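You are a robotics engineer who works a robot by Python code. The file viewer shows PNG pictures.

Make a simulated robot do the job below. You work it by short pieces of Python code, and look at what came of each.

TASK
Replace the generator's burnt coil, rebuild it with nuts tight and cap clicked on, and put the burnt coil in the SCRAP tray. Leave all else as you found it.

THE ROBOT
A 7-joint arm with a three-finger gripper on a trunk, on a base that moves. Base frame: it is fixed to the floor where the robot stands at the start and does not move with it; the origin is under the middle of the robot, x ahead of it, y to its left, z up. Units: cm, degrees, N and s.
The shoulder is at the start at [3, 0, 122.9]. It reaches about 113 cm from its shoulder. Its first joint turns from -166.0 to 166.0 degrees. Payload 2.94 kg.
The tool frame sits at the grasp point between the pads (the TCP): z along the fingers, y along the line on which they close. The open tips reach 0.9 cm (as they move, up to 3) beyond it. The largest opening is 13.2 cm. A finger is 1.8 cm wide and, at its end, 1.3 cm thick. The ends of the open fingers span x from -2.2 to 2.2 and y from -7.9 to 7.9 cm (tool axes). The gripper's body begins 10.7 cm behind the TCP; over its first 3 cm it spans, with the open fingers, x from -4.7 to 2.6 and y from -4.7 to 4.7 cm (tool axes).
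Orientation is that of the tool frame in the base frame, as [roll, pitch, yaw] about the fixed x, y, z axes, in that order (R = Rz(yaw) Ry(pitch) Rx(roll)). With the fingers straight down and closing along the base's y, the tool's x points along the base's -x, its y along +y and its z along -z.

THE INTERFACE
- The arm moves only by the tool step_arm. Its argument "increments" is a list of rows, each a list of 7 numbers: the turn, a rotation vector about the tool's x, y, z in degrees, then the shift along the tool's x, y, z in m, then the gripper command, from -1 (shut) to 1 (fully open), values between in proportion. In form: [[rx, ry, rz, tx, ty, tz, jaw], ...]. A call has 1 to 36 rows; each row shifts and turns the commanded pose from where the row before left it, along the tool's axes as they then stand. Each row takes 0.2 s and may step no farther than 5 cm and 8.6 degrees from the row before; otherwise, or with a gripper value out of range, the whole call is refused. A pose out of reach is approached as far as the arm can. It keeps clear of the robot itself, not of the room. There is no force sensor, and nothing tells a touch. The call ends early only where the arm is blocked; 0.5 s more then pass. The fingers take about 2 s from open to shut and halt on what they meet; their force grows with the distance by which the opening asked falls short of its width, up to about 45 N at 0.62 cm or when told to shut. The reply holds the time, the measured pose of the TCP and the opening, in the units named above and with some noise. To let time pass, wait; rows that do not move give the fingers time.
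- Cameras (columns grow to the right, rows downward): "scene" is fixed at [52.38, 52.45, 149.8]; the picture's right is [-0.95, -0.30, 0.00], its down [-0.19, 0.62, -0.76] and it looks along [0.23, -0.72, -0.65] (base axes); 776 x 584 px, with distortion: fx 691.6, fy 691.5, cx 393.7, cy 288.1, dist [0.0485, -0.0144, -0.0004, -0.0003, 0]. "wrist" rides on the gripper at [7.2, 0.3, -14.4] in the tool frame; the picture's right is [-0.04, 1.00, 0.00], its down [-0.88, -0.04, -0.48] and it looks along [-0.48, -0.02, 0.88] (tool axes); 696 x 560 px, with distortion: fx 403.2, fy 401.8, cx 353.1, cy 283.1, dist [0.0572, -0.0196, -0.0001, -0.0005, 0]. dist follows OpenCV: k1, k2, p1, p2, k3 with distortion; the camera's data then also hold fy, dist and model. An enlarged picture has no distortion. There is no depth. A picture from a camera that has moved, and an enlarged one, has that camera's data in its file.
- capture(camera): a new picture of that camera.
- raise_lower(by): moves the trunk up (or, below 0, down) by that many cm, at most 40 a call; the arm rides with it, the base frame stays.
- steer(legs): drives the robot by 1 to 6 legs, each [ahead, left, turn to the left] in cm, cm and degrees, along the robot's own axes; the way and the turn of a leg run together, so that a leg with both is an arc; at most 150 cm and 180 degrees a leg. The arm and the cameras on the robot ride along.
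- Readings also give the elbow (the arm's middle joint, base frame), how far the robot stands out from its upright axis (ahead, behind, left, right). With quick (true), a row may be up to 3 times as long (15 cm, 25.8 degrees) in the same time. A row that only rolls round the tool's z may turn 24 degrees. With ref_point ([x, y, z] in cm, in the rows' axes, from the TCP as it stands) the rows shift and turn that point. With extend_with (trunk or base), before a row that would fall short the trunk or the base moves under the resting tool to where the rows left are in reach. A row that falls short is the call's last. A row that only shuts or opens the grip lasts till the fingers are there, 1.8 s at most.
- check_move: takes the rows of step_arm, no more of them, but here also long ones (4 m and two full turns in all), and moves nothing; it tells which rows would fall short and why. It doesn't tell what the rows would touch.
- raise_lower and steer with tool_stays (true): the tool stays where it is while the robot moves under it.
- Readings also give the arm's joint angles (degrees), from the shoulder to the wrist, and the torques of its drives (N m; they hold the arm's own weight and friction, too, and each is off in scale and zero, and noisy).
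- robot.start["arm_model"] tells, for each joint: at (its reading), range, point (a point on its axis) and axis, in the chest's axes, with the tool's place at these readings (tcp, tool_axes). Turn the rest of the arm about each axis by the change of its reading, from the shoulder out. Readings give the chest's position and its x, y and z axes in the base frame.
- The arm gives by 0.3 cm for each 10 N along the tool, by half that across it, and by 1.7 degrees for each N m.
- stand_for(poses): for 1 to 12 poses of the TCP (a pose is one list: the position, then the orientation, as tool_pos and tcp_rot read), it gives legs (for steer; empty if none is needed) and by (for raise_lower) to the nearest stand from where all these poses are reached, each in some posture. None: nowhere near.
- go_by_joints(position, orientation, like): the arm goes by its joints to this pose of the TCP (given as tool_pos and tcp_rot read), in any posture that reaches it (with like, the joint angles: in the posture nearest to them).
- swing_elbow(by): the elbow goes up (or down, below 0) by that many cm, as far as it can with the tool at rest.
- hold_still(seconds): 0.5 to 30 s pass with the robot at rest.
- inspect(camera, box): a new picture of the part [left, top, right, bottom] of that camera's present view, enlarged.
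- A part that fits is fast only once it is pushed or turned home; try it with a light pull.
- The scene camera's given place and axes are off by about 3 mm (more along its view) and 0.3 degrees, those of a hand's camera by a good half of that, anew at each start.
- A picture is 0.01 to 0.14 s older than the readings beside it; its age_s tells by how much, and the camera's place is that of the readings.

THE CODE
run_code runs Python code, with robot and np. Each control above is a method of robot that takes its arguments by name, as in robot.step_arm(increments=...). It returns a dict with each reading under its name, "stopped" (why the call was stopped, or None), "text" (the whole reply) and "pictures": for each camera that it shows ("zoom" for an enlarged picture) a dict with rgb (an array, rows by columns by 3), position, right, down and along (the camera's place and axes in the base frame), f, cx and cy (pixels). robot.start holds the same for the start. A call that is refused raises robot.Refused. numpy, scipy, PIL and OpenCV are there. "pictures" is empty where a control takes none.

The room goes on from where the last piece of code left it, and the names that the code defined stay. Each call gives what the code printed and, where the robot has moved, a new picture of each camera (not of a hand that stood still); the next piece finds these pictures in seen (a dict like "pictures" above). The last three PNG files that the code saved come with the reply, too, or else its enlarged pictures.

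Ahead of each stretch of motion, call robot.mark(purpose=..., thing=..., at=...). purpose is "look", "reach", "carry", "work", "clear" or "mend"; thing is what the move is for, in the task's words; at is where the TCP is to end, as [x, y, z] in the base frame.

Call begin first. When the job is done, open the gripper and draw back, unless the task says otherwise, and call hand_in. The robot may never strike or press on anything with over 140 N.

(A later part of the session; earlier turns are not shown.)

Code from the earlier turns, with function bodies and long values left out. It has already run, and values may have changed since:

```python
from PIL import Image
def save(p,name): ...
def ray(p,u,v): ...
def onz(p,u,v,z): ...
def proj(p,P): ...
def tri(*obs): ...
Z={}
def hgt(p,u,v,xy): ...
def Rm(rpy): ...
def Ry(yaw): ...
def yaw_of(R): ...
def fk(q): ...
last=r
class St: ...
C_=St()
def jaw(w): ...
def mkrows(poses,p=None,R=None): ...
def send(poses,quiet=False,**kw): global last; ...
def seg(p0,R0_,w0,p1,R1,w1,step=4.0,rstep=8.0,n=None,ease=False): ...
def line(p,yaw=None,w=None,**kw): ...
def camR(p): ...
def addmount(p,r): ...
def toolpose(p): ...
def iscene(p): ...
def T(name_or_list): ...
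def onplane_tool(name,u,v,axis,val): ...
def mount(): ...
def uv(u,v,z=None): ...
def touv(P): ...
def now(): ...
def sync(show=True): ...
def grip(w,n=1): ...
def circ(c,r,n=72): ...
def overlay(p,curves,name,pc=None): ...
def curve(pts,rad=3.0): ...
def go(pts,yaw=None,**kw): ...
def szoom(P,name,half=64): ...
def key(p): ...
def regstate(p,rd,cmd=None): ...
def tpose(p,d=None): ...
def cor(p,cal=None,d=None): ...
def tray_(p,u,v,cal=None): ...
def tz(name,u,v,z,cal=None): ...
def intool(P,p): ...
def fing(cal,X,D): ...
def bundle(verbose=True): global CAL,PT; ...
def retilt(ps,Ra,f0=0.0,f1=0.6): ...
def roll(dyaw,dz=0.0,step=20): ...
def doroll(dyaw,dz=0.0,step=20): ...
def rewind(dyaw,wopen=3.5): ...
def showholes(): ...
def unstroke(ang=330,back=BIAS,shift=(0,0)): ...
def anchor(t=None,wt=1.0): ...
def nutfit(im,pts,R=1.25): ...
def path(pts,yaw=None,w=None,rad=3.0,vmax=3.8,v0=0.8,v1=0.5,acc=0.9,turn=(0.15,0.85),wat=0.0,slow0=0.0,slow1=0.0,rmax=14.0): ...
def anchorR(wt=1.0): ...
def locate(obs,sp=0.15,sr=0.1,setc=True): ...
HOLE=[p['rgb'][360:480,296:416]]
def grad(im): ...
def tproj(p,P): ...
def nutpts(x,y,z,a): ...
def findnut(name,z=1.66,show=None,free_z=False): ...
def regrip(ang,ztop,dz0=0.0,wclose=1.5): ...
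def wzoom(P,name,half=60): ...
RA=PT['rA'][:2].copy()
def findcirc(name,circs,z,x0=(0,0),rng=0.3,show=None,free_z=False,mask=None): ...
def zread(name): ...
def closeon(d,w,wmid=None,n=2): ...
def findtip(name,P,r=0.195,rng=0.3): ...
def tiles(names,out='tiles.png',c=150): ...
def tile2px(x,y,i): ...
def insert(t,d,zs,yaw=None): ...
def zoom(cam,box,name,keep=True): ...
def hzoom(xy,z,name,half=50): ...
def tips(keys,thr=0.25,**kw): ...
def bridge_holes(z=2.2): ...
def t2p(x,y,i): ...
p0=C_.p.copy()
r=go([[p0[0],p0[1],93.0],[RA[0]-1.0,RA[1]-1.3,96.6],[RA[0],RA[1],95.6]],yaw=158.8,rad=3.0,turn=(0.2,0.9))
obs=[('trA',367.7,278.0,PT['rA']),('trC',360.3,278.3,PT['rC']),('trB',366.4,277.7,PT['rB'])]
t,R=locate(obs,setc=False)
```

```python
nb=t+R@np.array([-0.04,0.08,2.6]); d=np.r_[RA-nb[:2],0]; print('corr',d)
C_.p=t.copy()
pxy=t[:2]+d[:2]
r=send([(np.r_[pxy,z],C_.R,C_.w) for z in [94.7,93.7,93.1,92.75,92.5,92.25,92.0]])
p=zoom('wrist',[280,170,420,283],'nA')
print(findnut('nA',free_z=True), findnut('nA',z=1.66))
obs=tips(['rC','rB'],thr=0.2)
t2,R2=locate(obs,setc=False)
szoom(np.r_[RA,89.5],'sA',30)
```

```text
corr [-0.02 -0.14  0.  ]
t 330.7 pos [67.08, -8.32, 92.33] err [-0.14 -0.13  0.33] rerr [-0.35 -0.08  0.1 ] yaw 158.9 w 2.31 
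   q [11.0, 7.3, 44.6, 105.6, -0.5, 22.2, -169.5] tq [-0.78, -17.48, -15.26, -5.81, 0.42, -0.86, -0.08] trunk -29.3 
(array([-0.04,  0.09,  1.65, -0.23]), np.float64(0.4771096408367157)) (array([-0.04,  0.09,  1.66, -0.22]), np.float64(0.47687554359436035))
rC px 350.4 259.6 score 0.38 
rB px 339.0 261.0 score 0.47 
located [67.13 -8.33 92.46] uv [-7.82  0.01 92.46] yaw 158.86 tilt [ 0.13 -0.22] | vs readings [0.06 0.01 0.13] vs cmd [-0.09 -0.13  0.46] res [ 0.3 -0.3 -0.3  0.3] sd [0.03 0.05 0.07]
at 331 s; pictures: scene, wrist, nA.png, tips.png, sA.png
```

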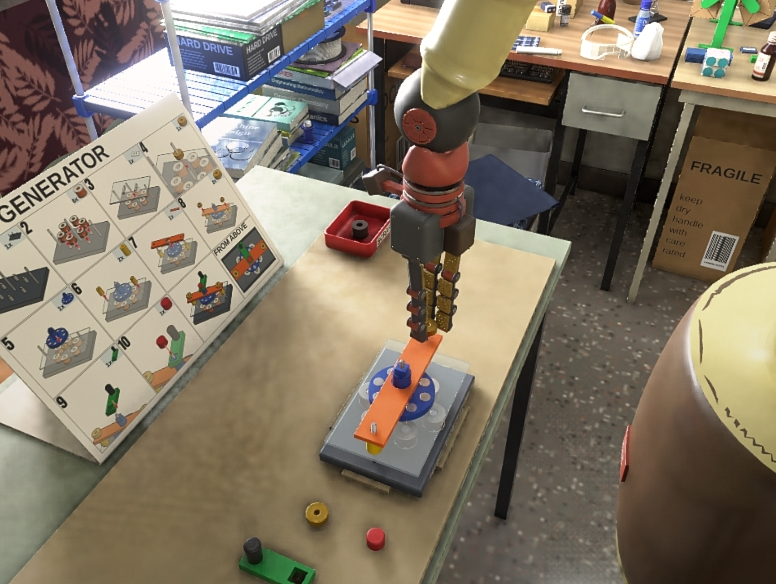

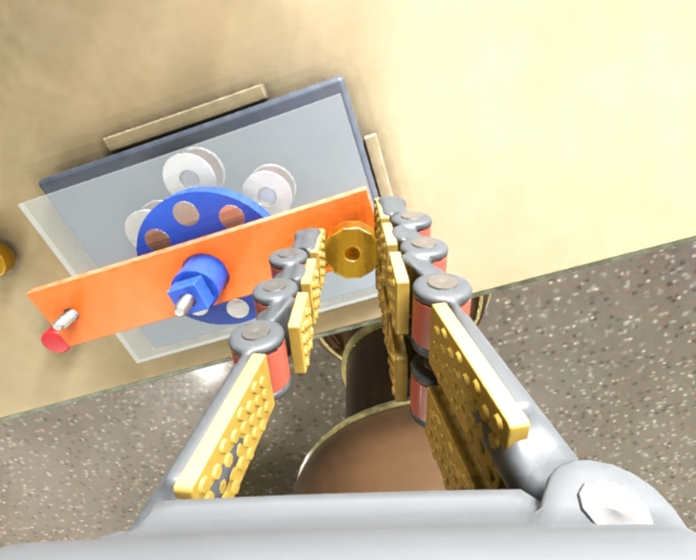

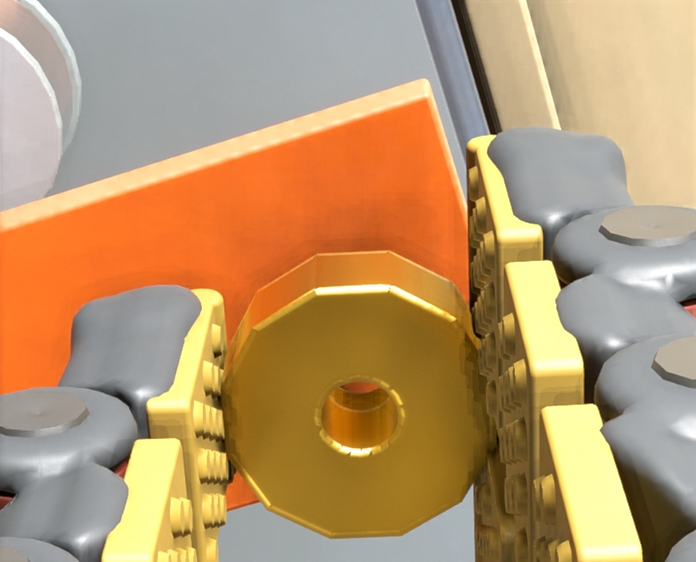

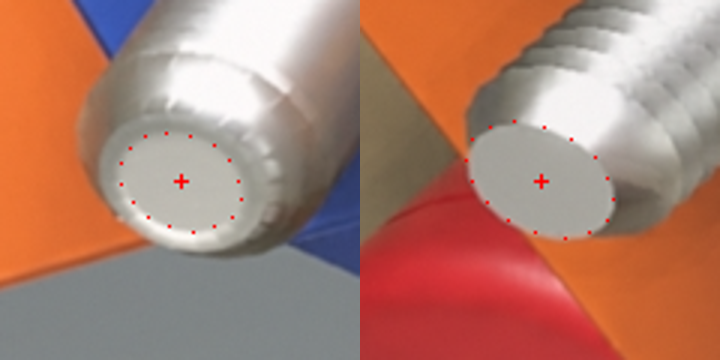

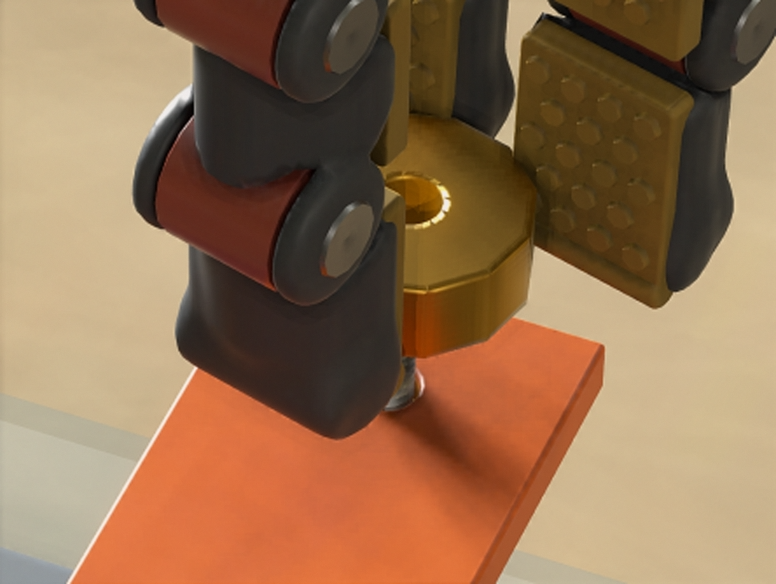

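```python
robot.mark(purpose='mend',thing='right nut',at=[67.2,-8.17,92.6])
nb=t2+R2@np.array([-0.04,0.09,2.98]); d=np.r_[RA-nb[:2],0]; print('corr',d)
p1=np.r_[C_.p[:2],92.6]; p2=p1+d
r=send([(p1,C_.R,C_.w),(p2,C_.R,C_.w),(p2,C_.R,C_.w)])
def nutoff(Rxy,keys,nut=(-0.04,0.08,2.98)):
    obs=tips(keys,thr=0.2)
    t_,R_=locate(obs,setc=False)
    nb=t_+R_@np.array(nut); print('nut bottom',nb,'to rod',Rxy-nb[:2]); return t_,R_,Rxy-nb[:2]
t2,R2,d=nutoff(RA,['rC','rB'])
szoom(np.r_[RA,89.5],'sA',30);
```

```text
corr [0.1  0.17 0.  ]
t 331.5 pos [67.23, -8.02, 92.51] err [-0.09  0.01 -0.09] rerr [-0.35 -0.08  0.1 ] yaw 158.9 w 2.31 
   q [10.6, 7.1, 44.5, 105.8, -0.4, 22.2, -169.2] tq [0.12, -23.24, -18.28, -6.24, 0.38, -0.15, -0.08] trunk -29.3 
rC px 340.7 282.9 score 0.39 
rB px 343.9 280.9 score 0.48 
located [67.32 -8.06 92.56] uv [-7.54  0.17 92.56] yaw 158.91 tilt [ 0.14 -0.25] | vs readings [ 0.04 -0.06  0.1 ] vs cmd [ 0.   -0.03 -0.04] res [ 0.3 -0.2 -0.3  0.2] sd [0.03 0.05 0.07]
nut bottom [67.26 -8.13 89.58] to rod [-0.09 -0.1 ]
at 331 s; pictures: scene, wrist, tips.png, sA.png
```

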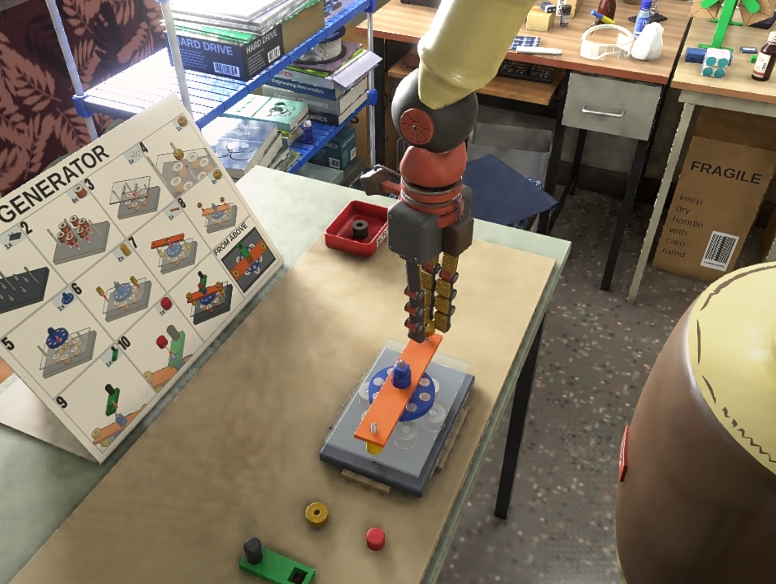

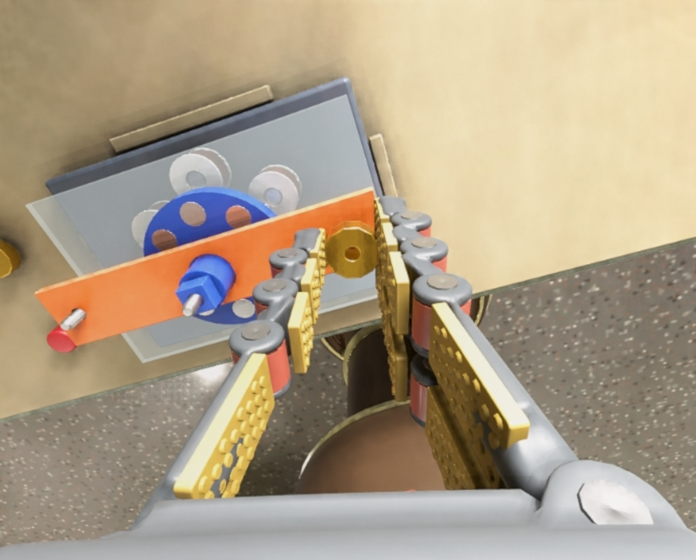

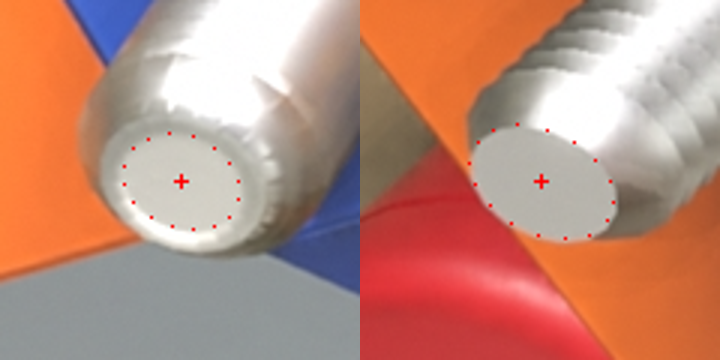

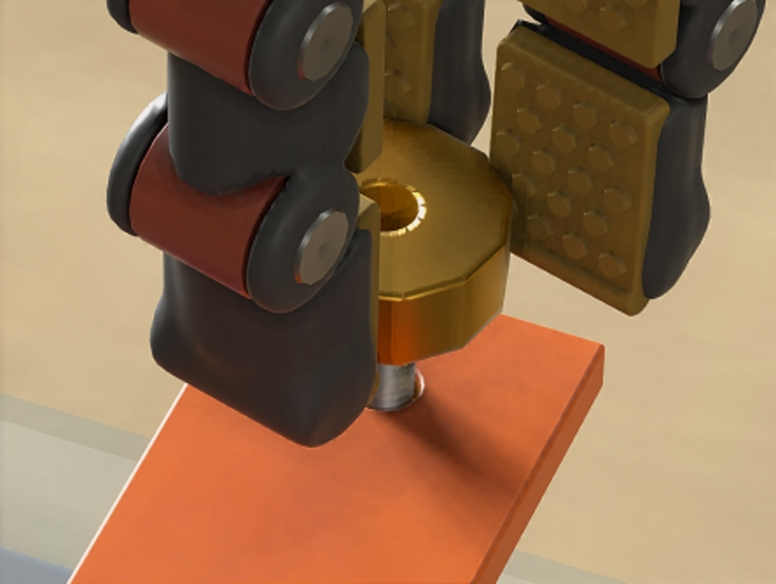

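```python
robot.mark(purpose='carry',thing='right nut',at=[67.2,-8.17,91.6])
p1=C_.p+np.r_[d,-0.05]
r=send([(p1,C_.R,C_.w),(p1+[0,0,-0.12],C_.R,C_.w),(p1+[0,0,-0.3],C_.R,C_.w)])
t2,R2,d=nutoff(RA,['rC','rB'])
p=zoom('wrist',[280,170,420,283],'nA')
szoom(np.r_[RA,89.5],'sA',30);
```

```text
t 332.3 pos [67.18, -8.27, 92.2] err [-0.05 -0.14 -0.05] rerr [-0.35 -0.08  0.1 ] yaw 158.9 w 2.31 
   q [10.9, 7.4, 44.8, 105.7, -0.4, 21.8, -169.6] tq [0.07, -23.41, -18.21, -5.3, 0.26, -0.08, -0.04] trunk -29.3 
rC px 340.4 289.4 score 0.40 
rB px 334.1 284.8 score 0.48 
located [67.23 -8.27 92.22] uv [-7.76  0.1  92.22] yaw 158.90 tilt [ 0.13 -0.23] | vs readings [ 0.12 -0.01  0.1 ] vs cmd [ 0.   -0.14 -0.03] res [ 0.2 -0.3 -0.3  0.3] sd [0.03 0.05 0.07]
nut bottom [67.17 -8.34 89.24] to rod [0.  0.1]
at 332 s; pictures: scene, wrist, tips.png, nA.png, sA.png
```

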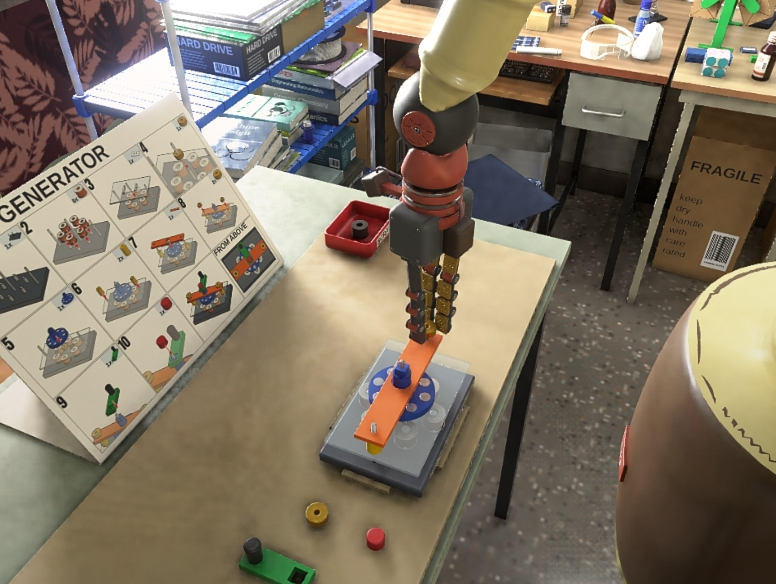

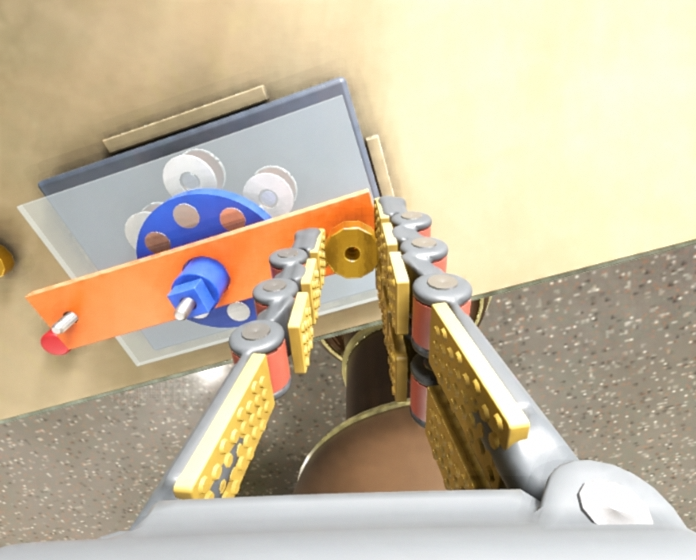

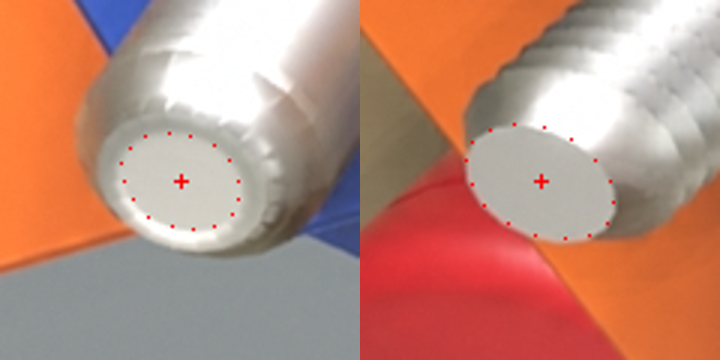

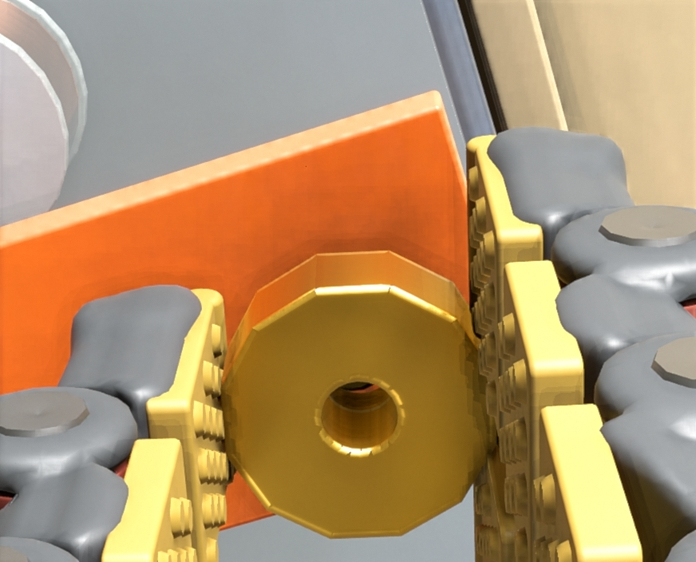

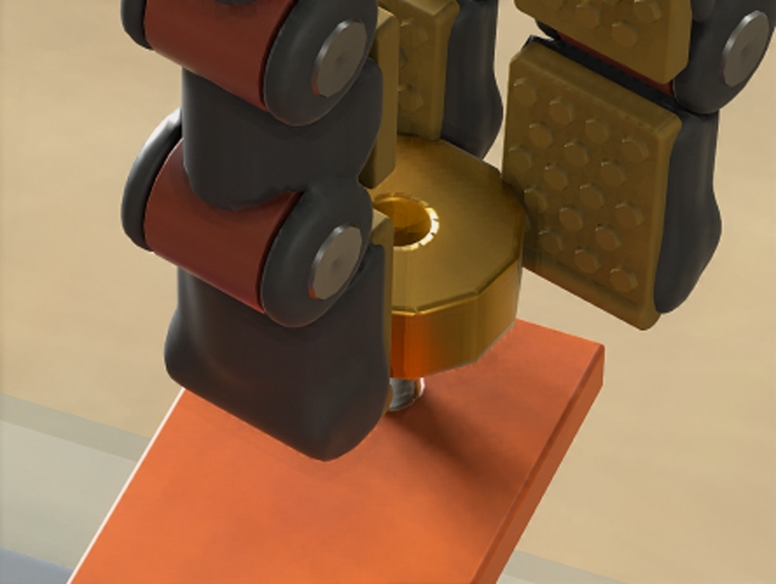

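```python
p1=C_.p+np.r_[0,0.05,0]
r=send([(np.r_[p1[:2],z],C_.R,C_.w) for z in (92.0,91.75,91.55,91.48)])
t2,R2,d=nutoff(RA,['rC','rB'])
def hole(name='nA'):
    p=zoom('wrist',[280,170,420,283],'_h'); HOLE.append(p['rgb'][360:480,296:416].copy() if HOLE[-1].shape[0]==120 else np.array(Image.fromarray(p['rgb'][360:480,296:416]).resize(HOLE[-1].shape[:2][::-1],Image.BICUBIC))); return p
print(len(HOLE),HOLE[-1].shape)
hole(); showholes()
print(findnut('_h',free_z=True))
```

```text
t 333.2 pos [67.26, -8.21, 91.62] err [ 0.03 -0.13  0.14] rerr [-0.26 -0.11  0.1 ] yaw 158.9 w 2.31 
   q [10.9, 8.0, 45.1, 105.3, -0.2, 21.3, -169.7] tq [-0.48, -20.14, -16.86, -5.84, 0.36, -0.32, -0.04] trunk -29.3 
rC px 338.5 279.4 score 0.38 
rB px 302.4 275.2 score 0.47 
located [67.26 -8.23 91.71] uv [-7.72  0.12 91.71] yaw 158.92 tilt [ 0.16 -0.16] | vs readings [ 0.03 -0.08  0.04] vs cmd [ 0.03 -0.15  0.23] res [ 0.2 -0.5 -0.2  0.4] sd [0.03 0.05 0.07]
nut bottom [67.2  -8.3  88.73] to rod [-0.03  0.06]
6 (120, 120, 3)
(array([-0.04,  0.08,  1.64,  1.49]), np.float64(0.48191896080970764))
at 333 s; pictures: scene, wrist, tips.png, cmp.png
```

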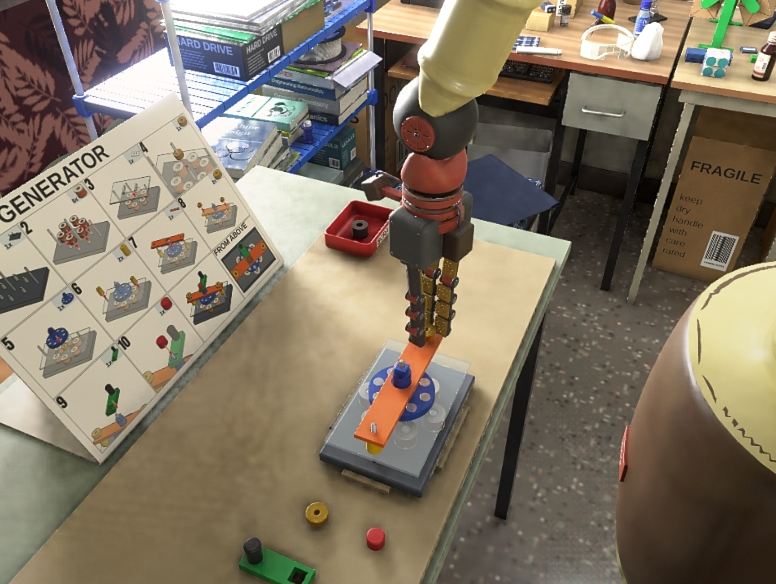

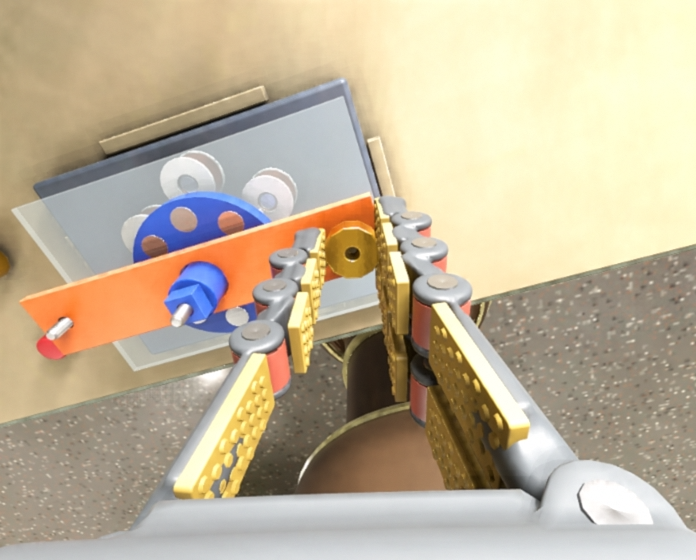

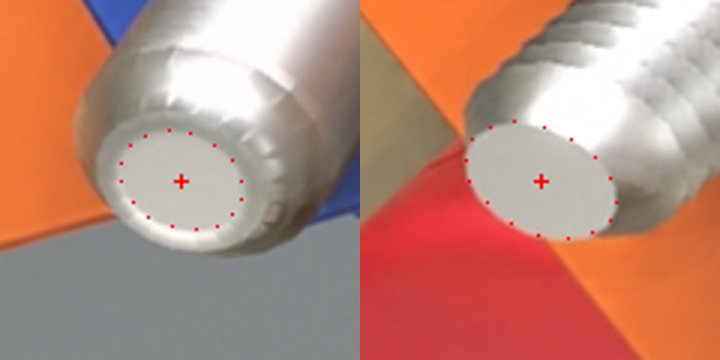

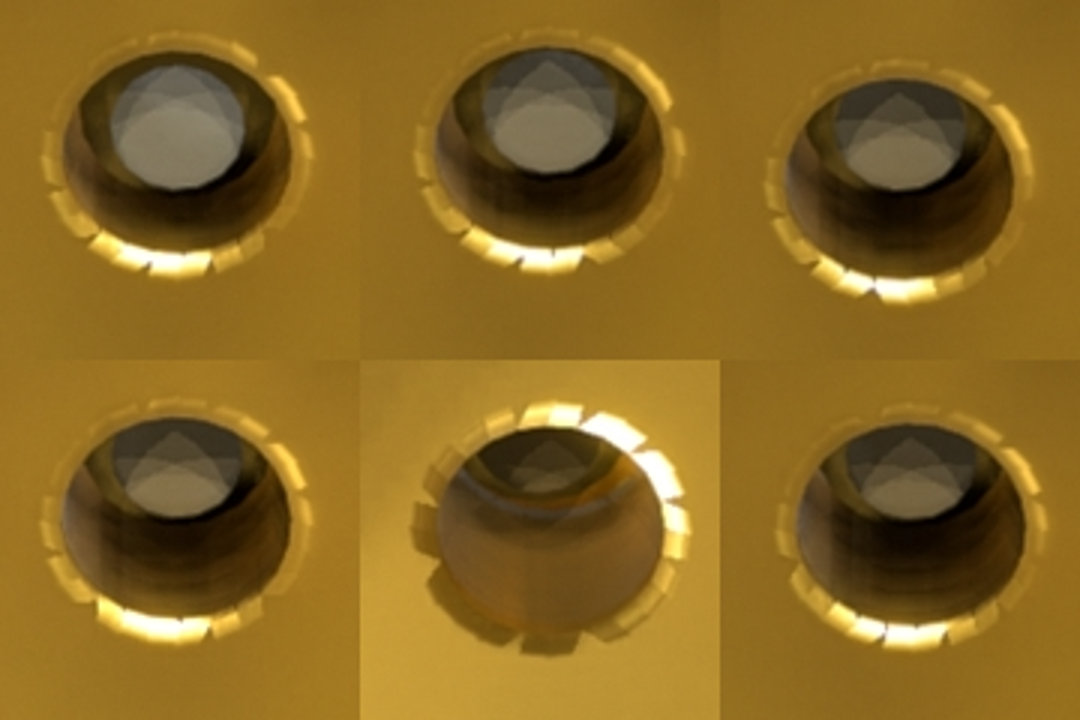

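```python
robot.mark(purpose='work',thing='right nut',at=[67.2,-8.2,91.5])
r=doroll(-330,-0.05,23.6)
hole(); showholes()
print(findnut('_h',free_z=True))
```

```text
t 336.5 pos [67.11, -8.16, 91.41] err [-0.12 -0.08 -0.02] rerr [ 0.2   0.03 -0.  ] yaw -171.2 w 2.31 
   q [11.0, 8.1, 45.1, 105.2, 0.3, 21.4, 159.9] tq [-1.19, -22.96, -17.63, -5.05, 0.77, -0.12, -0.17] trunk -29.3 
(array([-0.04,  0.08,  1.61,  0.15]), np.float64(0.48948538303375244))
at 336 s; pictures: scene, wrist, cmp.png
```

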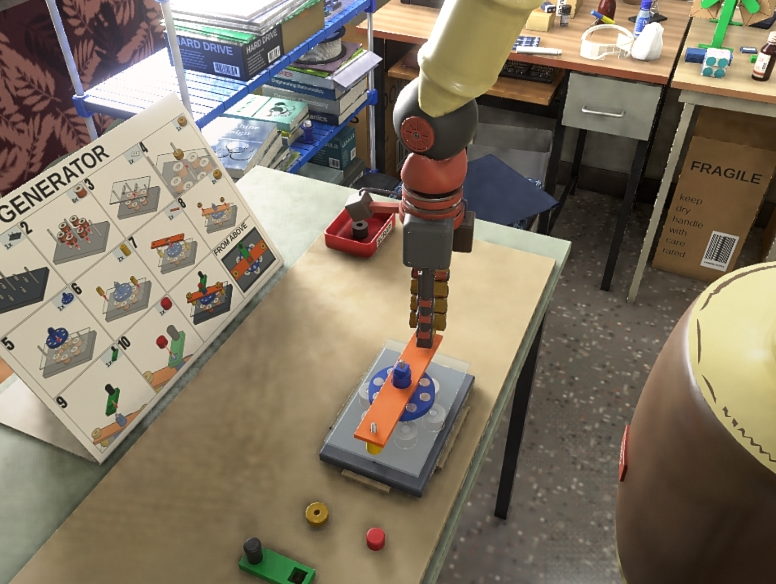

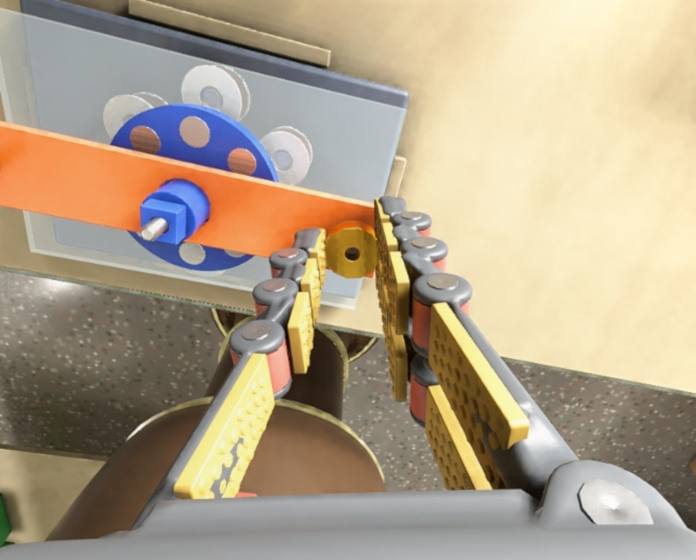

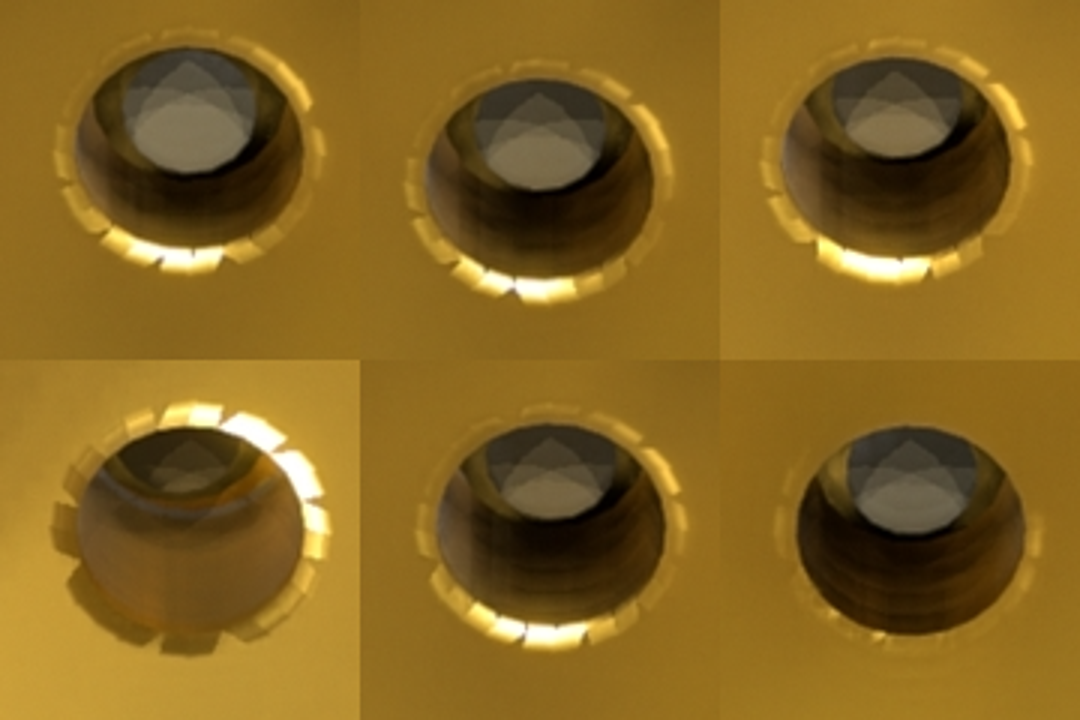

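```python
for k,zt in enumerate([89.86,89.77]):
    robot.mark(purpose='work',thing='right nut',at=[67.2,-8.2,zt+1.6])
    regrip(330,zt)
    print('w',last['gripper_width'])
    assert 2.15<last['gripper_width']<2.45
    r=doroll(-330,-0.13,23.6)
    hole(); print(findnut('_h',free_z=True))
showholes()
```

```text
regrip: nut in tool [ 0.    0.17  1.41 -0.17] zr 1.37 zf 1.45 score 0.49
w 2.32
t 345.5 pos [67.09, -8.21, 91.44] err [-0.14 -0.13  0.03] rerr [-0.1  -0.02 -0.1 ] yaw -171.3 w 2.32 
   q [11.0, 8.0, 45.2, 105.3, -0.1, 21.2, 160.3] tq [-0.34, -21.86, -17.49, -5.47, 0.27, 0.18, -0.05] trunk -29.3 
(array([ 0.01,  0.05,  1.66, -0.68]), np.float64(0.4838160276412964))
  regrip: nut in tool [ 0.06  0.03  1.61 -0.03] zr 1.57 zf 1.65 score 0.49
w 2.32
t 355.3 pos [67.15, -8.18, 91.28] err [-0.08 -0.1  -0.04] rerr [ 0.11 -0.08  0.  ] yaw -171.2 w 2.32 
   q [11.0, 8.6, 44.8, 105.3, 0.2, 21.1, 159.9] tq [0.11, -22.29, -17.69, -5.58, 0.31, 0.01, -0.01] trunk -29.3 
(array([-0.07,  0.05,  1.62, -0.7 ]), np.float64(0.48558512330055237))
at 355 s; pictures: scene, wrist, no.png, cmp.png
```

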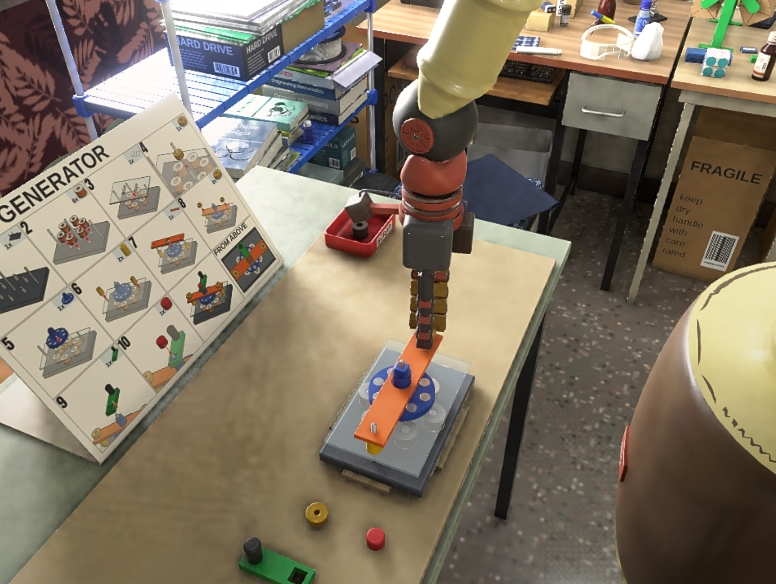

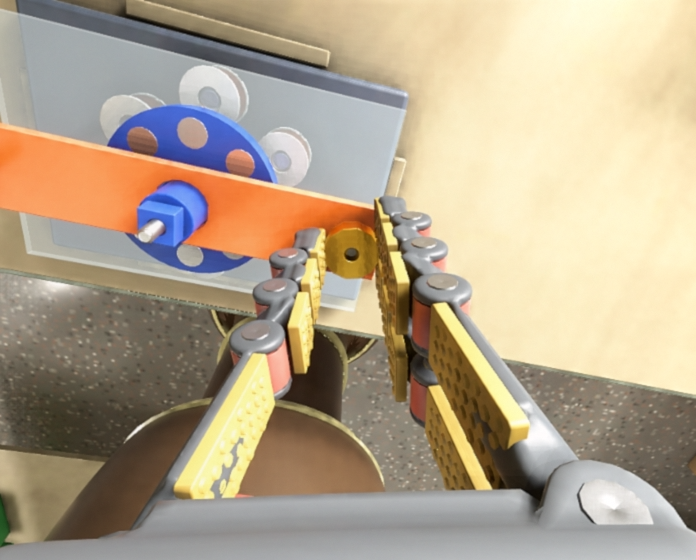

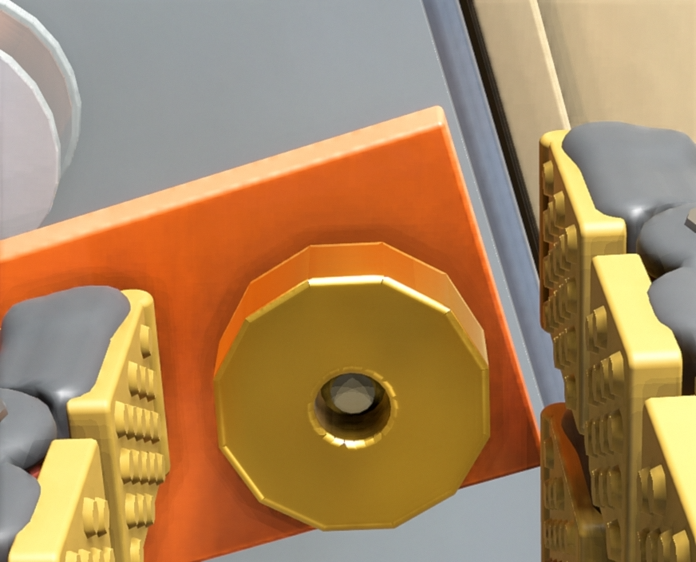

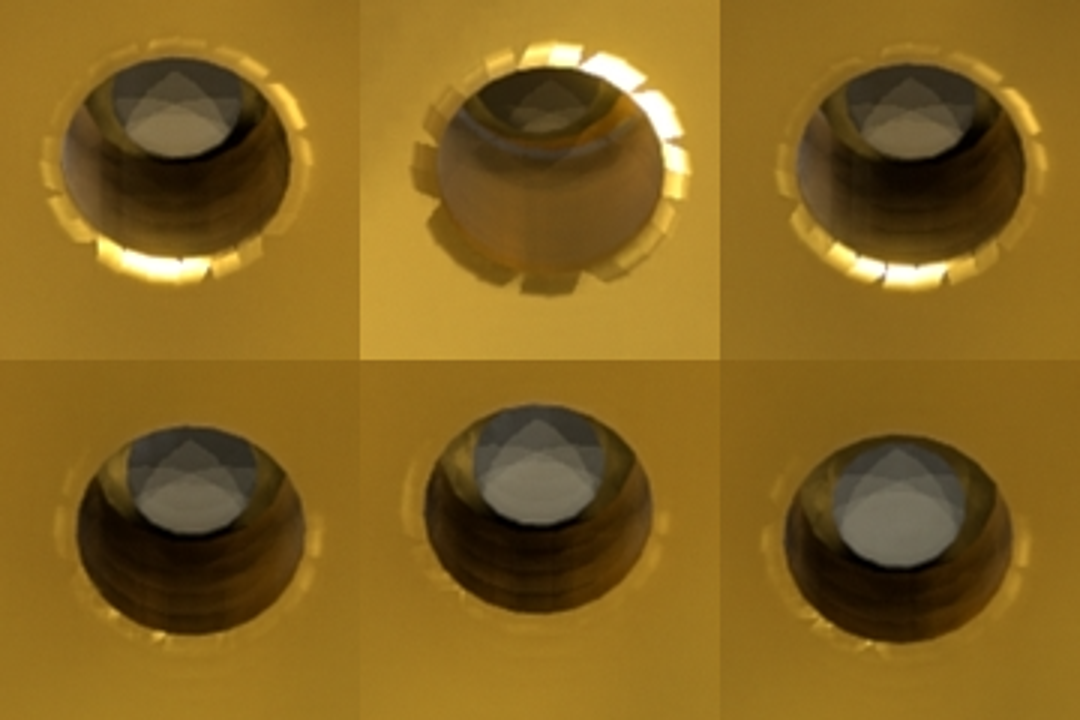

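```python
zt=89.68
robot.mark(purpose='work',thing='right nut',at=[67.2,-8.2,zt+1.6])
regrip(330,zt)
assert 2.15<last['gripper_width']<2.45
r=doroll(-330,-0.12,23.6)
hole(); print(findnut('_h',free_z=True))
showholes()
szoom(np.r_[RA,89.0],'sA',30);
```

```text
regrip: nut in tool [ 0.06  0.05  1.63 -0.25] zr 1.61 zf 1.65 score 0.49
t 364.9 pos [67.06, -8.16, 91.38] err [-0.17 -0.08  0.14] rerr [ 0.08  0.11 -0.3 ] yaw -171.5 w 2.3 
   q [11.1, 8.5, 45.2, 105.0, 0.4, 21.3, 160.0] tq [0.9, -23.75, -19.01, -7.0, -0.02, -0.71, -0.14] trunk -29.3 
(array([-0.  ,  0.08,  1.62,  0.01]), np.float64(0.48974931240081787))
at 365 s; pictures: scene, wrist, no.png, cmp.png, sA.png
```

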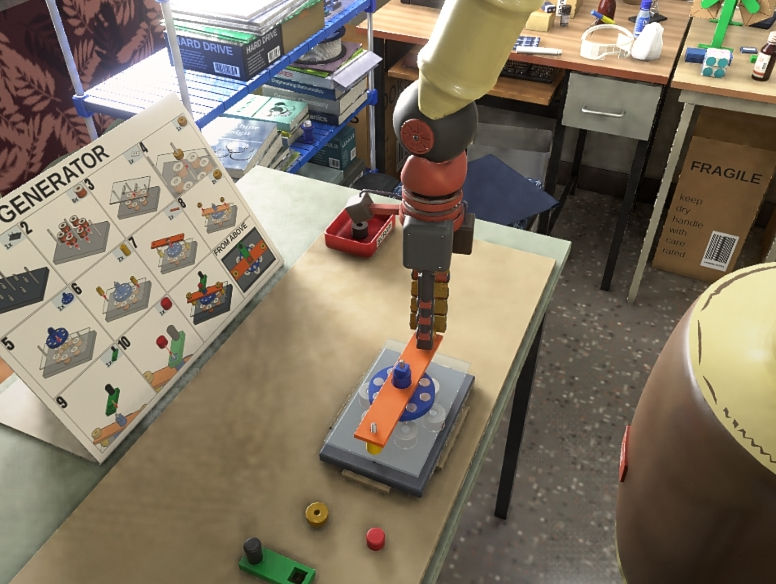

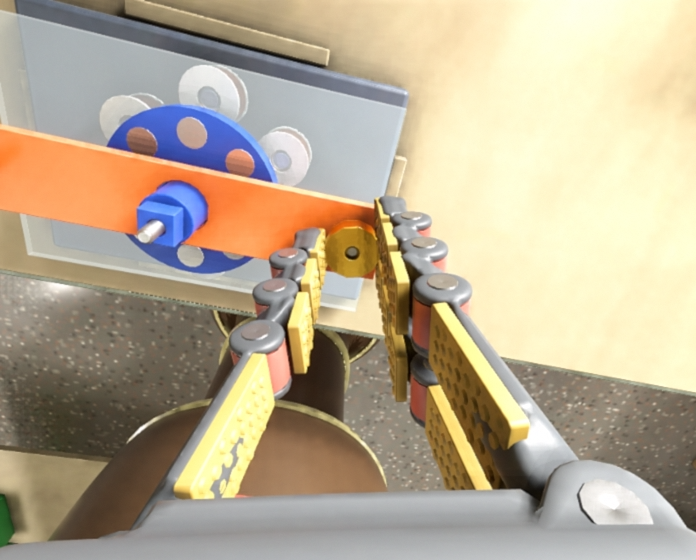

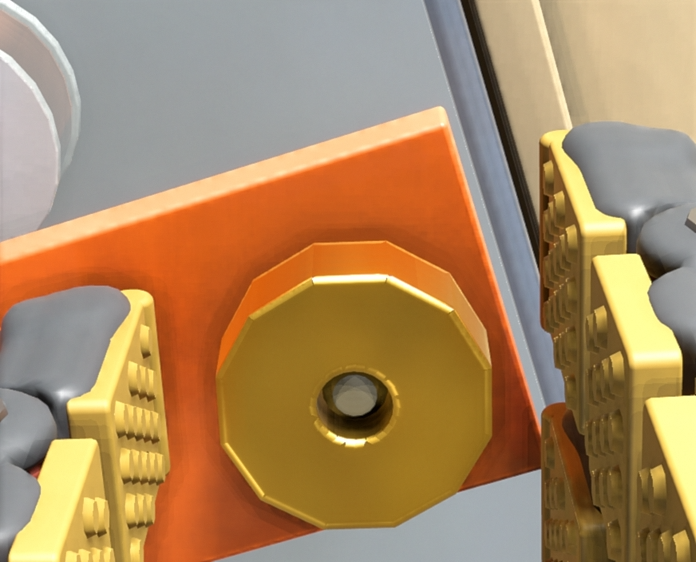

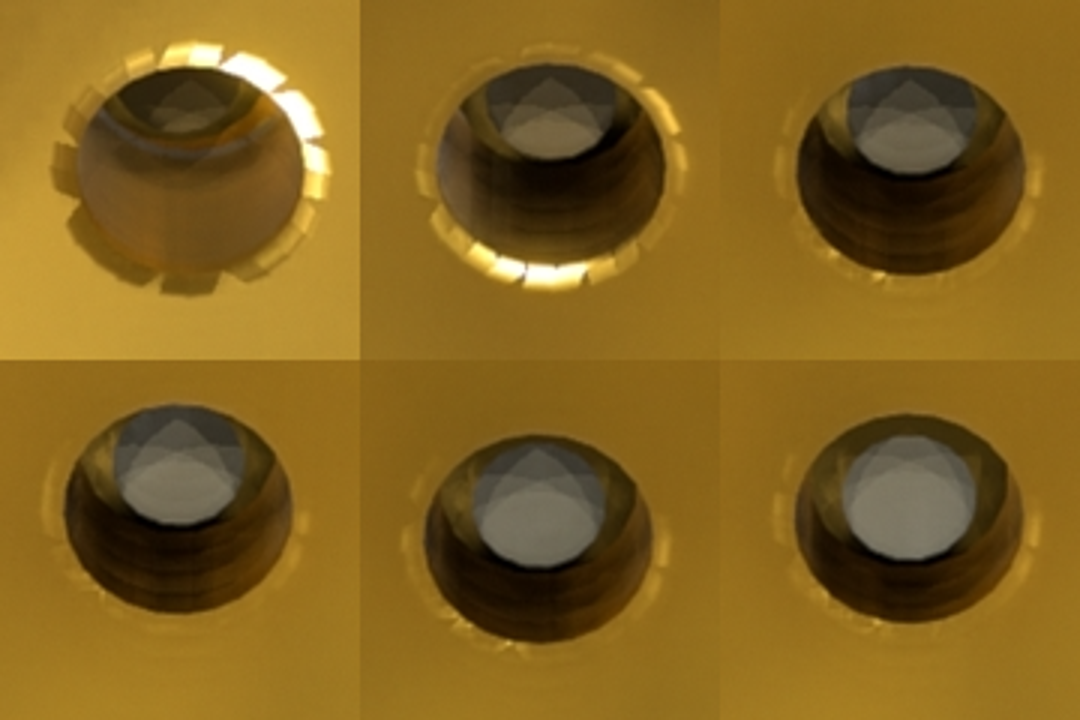

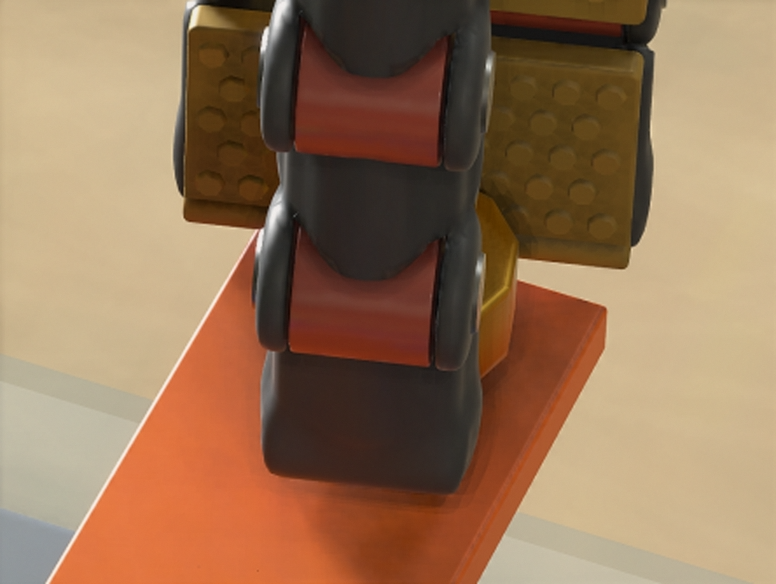

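```python
zt=89.60
robot.mark(purpose='work',thing='right nut',at=[67.2,-8.2,zt+1.6])
regrip(210,zt)
assert 2.15<last['gripper_width']<2.45
def tq7(n=1):
    return last['joint torques'][6]
def tstep(a,dz=0.0):
    y=C_.yaw+a; r=send(roll(a,dz,23.6),quiet=True); C_.yaw=y
    lag=(yaw_of(Rm(r['tcp_rot']))-y+180)%360-180
    p=zoom('wrist',[280,170,420,283],'_h'); v,s=findnut('_h',free_z=True)
    print('yaw %.1f lag %.2f tq7 %.2f w %.2f nut'%(y,lag,r['joint torques'][6],r['gripper_width']),v,'pos',r['tool_pos'],'tq',r['joint torques'])
    return lag,r['joint torques'][6],v[3],r['gripper_width']
y0=C_.yaw
o=tstep(-90,-0.04)
while abs(o[1])<0.25 and o[0]<0.6 and abs(o[2])<4 and o[3]<2.37 and y0-C_.yaw<150:
    o=tstep(-12,0)
print('turned',y0-C_.yaw)
hole(); showholes()
```

```text
regrip: nut in tool [-0.04  0.03  1.55  1.02] zr 1.54 zf 1.56 score 0.49
yaw -51.2 lag 0.40 tq7 0.00 w 2.29 nut [-0.06  0.04  1.67  0.15] pos [67.06, -8.32, 91.28] tq [-2.02, -22.03, -17.76, -6.41, 0.76, -0.27, 0.0]
yaw -63.2 lag 0.20 tq7 -0.02 w 2.29 nut [-0.08  0.04  1.71  0.69] pos [67.06, -8.31, 91.28] tq [-2.0, -22.78, -17.76, -5.96, 0.6, -0.25, -0.02]
yaw -75.2 lag 0.10 tq7 -0.06 w 2.29 nut [-0.1   0.03  1.74 -1.28] pos [67.05, -8.29, 91.27] tq [-0.71, -22.53, -18.53, -6.74, 0.51, -0.3, -0.06]
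yaw -87.2 lag 0.40 tq7 -0.18 w 2.29 nut [-0.12  0.03  1.78 -0.33] pos [67.06, -8.28, 91.27] tq [-0.82, -22.47, -18.69, -7.26, 0.53, -0.49, -0.18]
yaw -99.2 lag 0.10 tq7 0.02 w 2.29 nut [-0.12  0.03  1.79  1.14] pos [67.06, -8.27, 91.26] tq [-0.94, -22.83, -18.96, -6.99, 0.41, -0.49, 0.02]
yaw -111.2 lag 0.10 tq7 -0.04 w 2.29 nut [-0.13  0.03  1.8   0.24] pos [67.18, -8.22, 91.25] tq [0.33, -22.07, -18.23, -6.14, 0.37, -0.07, -0.04]
turned 150.0
at 374 s; pictures: scene, wrist, no.png, cmp.png
```

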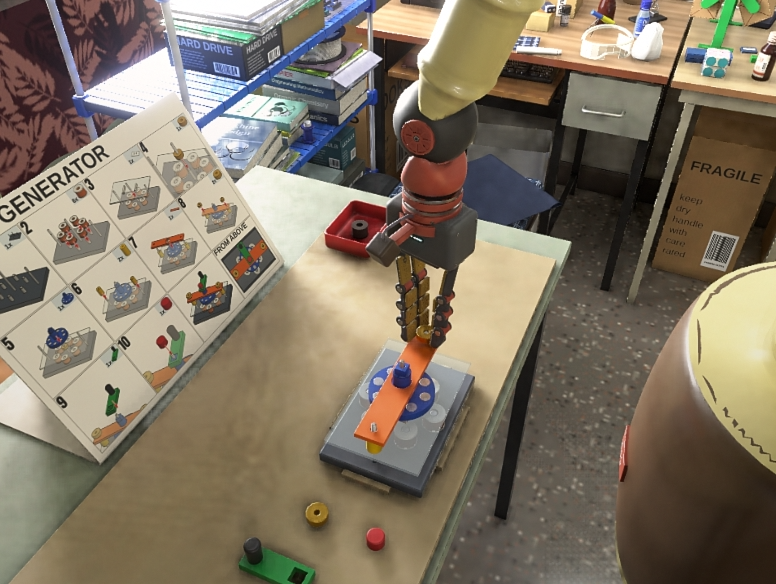

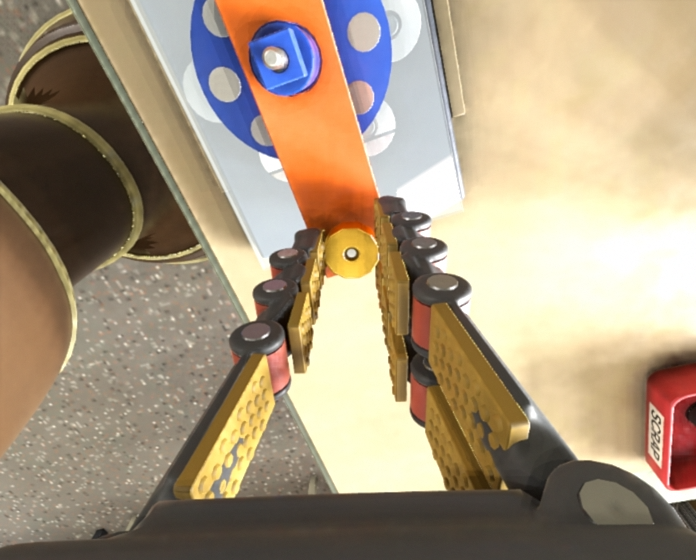

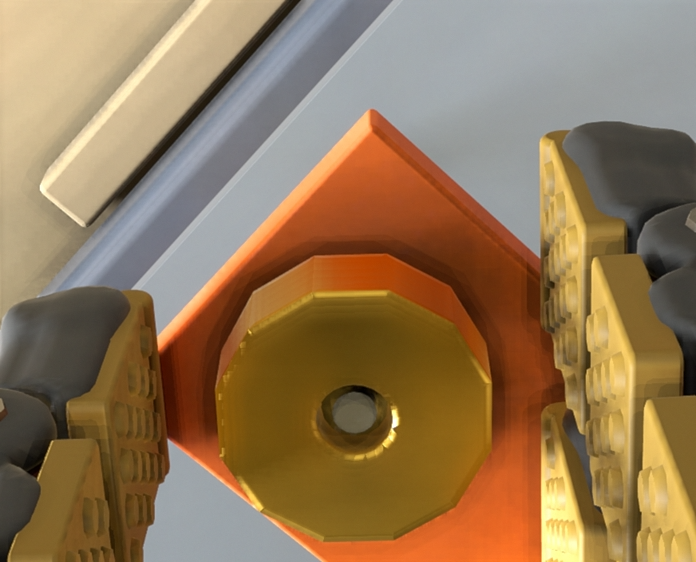

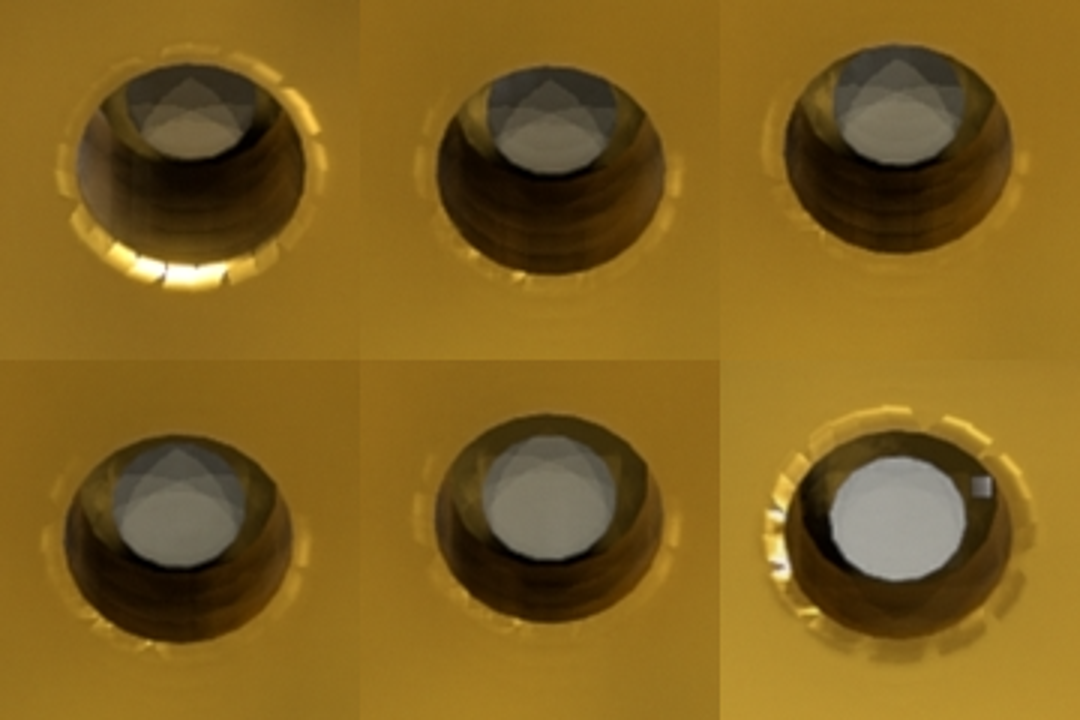

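```python
while abs(o[1])<0.25 and o[0]<0.7 and abs(o[2])<4 and o[3]<2.37 and C_.yaw>-170:
    o=tstep(-15,-0.004)
print('turned',y0-C_.yaw)
hole(); showholes()
print([k for k in Z.keys()])
```

```text
yaw -126.2 lag -0.20 tq7 -0.02 w 2.29 nut [-0.16  0.02  1.88  0.8 ] pos [67.2, -8.22, 91.24] tq [0.03, -22.67, -18.23, -6.04, 0.14, -0.16, -0.02]
yaw -141.2 lag -0.00 tq7 -0.12 w 2.29 nut [-0.11  0.03  1.74 -0.83] pos [67.21, -8.21, 91.24] tq [-0.13, -23.01, -17.87, -5.51, 0.39, -0.13, -0.12]
yaw -156.2 lag -0.00 tq7 -0.07 w 2.29 nut [-0.1   0.04  1.7  -0.23] pos [67.22, -8.21, 91.23] tq [-0.54, -21.96, -17.94, -5.75, 0.2, 0.03, -0.07]
yaw -171.2 lag 0.20 tq7 -0.04 w 2.29 nut [-0.07  0.04  1.65 -0.59] pos [67.07, -8.18, 91.35] tq [-0.17, -22.78, -18.9, -6.29, 0.2, 0.19, -0.04]
turned 210.0
['g1', 'g2', 'g3', 'w1coil', 'w1tray', 'w2a', 'w2b', 's2f', 'w2c', 'w2coil', 'w2f', 'zw', 'zs', 'W0', 'S0', 'W1', 'W2', 'S2', 'zc', 'a', 'b', 'c', 'fa', 'fb', 'fc', 'w3a', 's3', 'W3', 'w3l', 'w3r', 'w3t', 'cap_grip', 'cap_rel', 'w4', 's4', 'W4', 'w4l', 'w4r', 'w4c', 'crank_grip', 'crank_rel', 'w5', 's5', 'W5', 'n0', 'n1', 'n2', 'n3', 's6', 'n4', 's7', 'n5', 'n6', 's8', 'n7', 's9', 'n', 's', 'no', 'nB_up', 'sB_up', 'sA', 'nutB_rel', 'rodB_near', 'w6', 'w6l', 'nutA_rel', 'sb', 'W7', 'w7a', 'w7c', 'w7b', 'w6s', 'bg_a', 'bg_b', 'bh_a', 'bh_b', 'bridge_rel', 'sc', 'sp0', 'spB_grip', 'spB_rel', 'spA_grip', 'spA_rel', 'sd', 'spare_near', 'ro0', 'trA', 'trC', 'trB', 'rot_grip', 'rot_up', 'swash', 'se', 'rot_rel', 'wa0', 'wa1', 'wash_grip', 'wash_up', 'wash_rel', 'pl0', 'pl_grip', 'hA', 'hC', 'hB', 'ph_A', 'ph_C', 'ph_B', 'pl_rel', 'sf', 'bc0', 'sbc', 'bc1', 'bc2', 'bc3', 'sc0', 'sc1', 'sc2', 'sc3', 'sc4', '_hA', '_hC', '_hB', 'wp0', 'wp1', 'wp2', '_w', 'rp0', 'rp1', 'rp2', '_r', 'rp3', 'sp1', 'sp2',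 '_s', 'spA_done', 'spB_done', 'sg', 'nA', '_h']
at 377 s; pictures: scene, wrist, cmp.png
```

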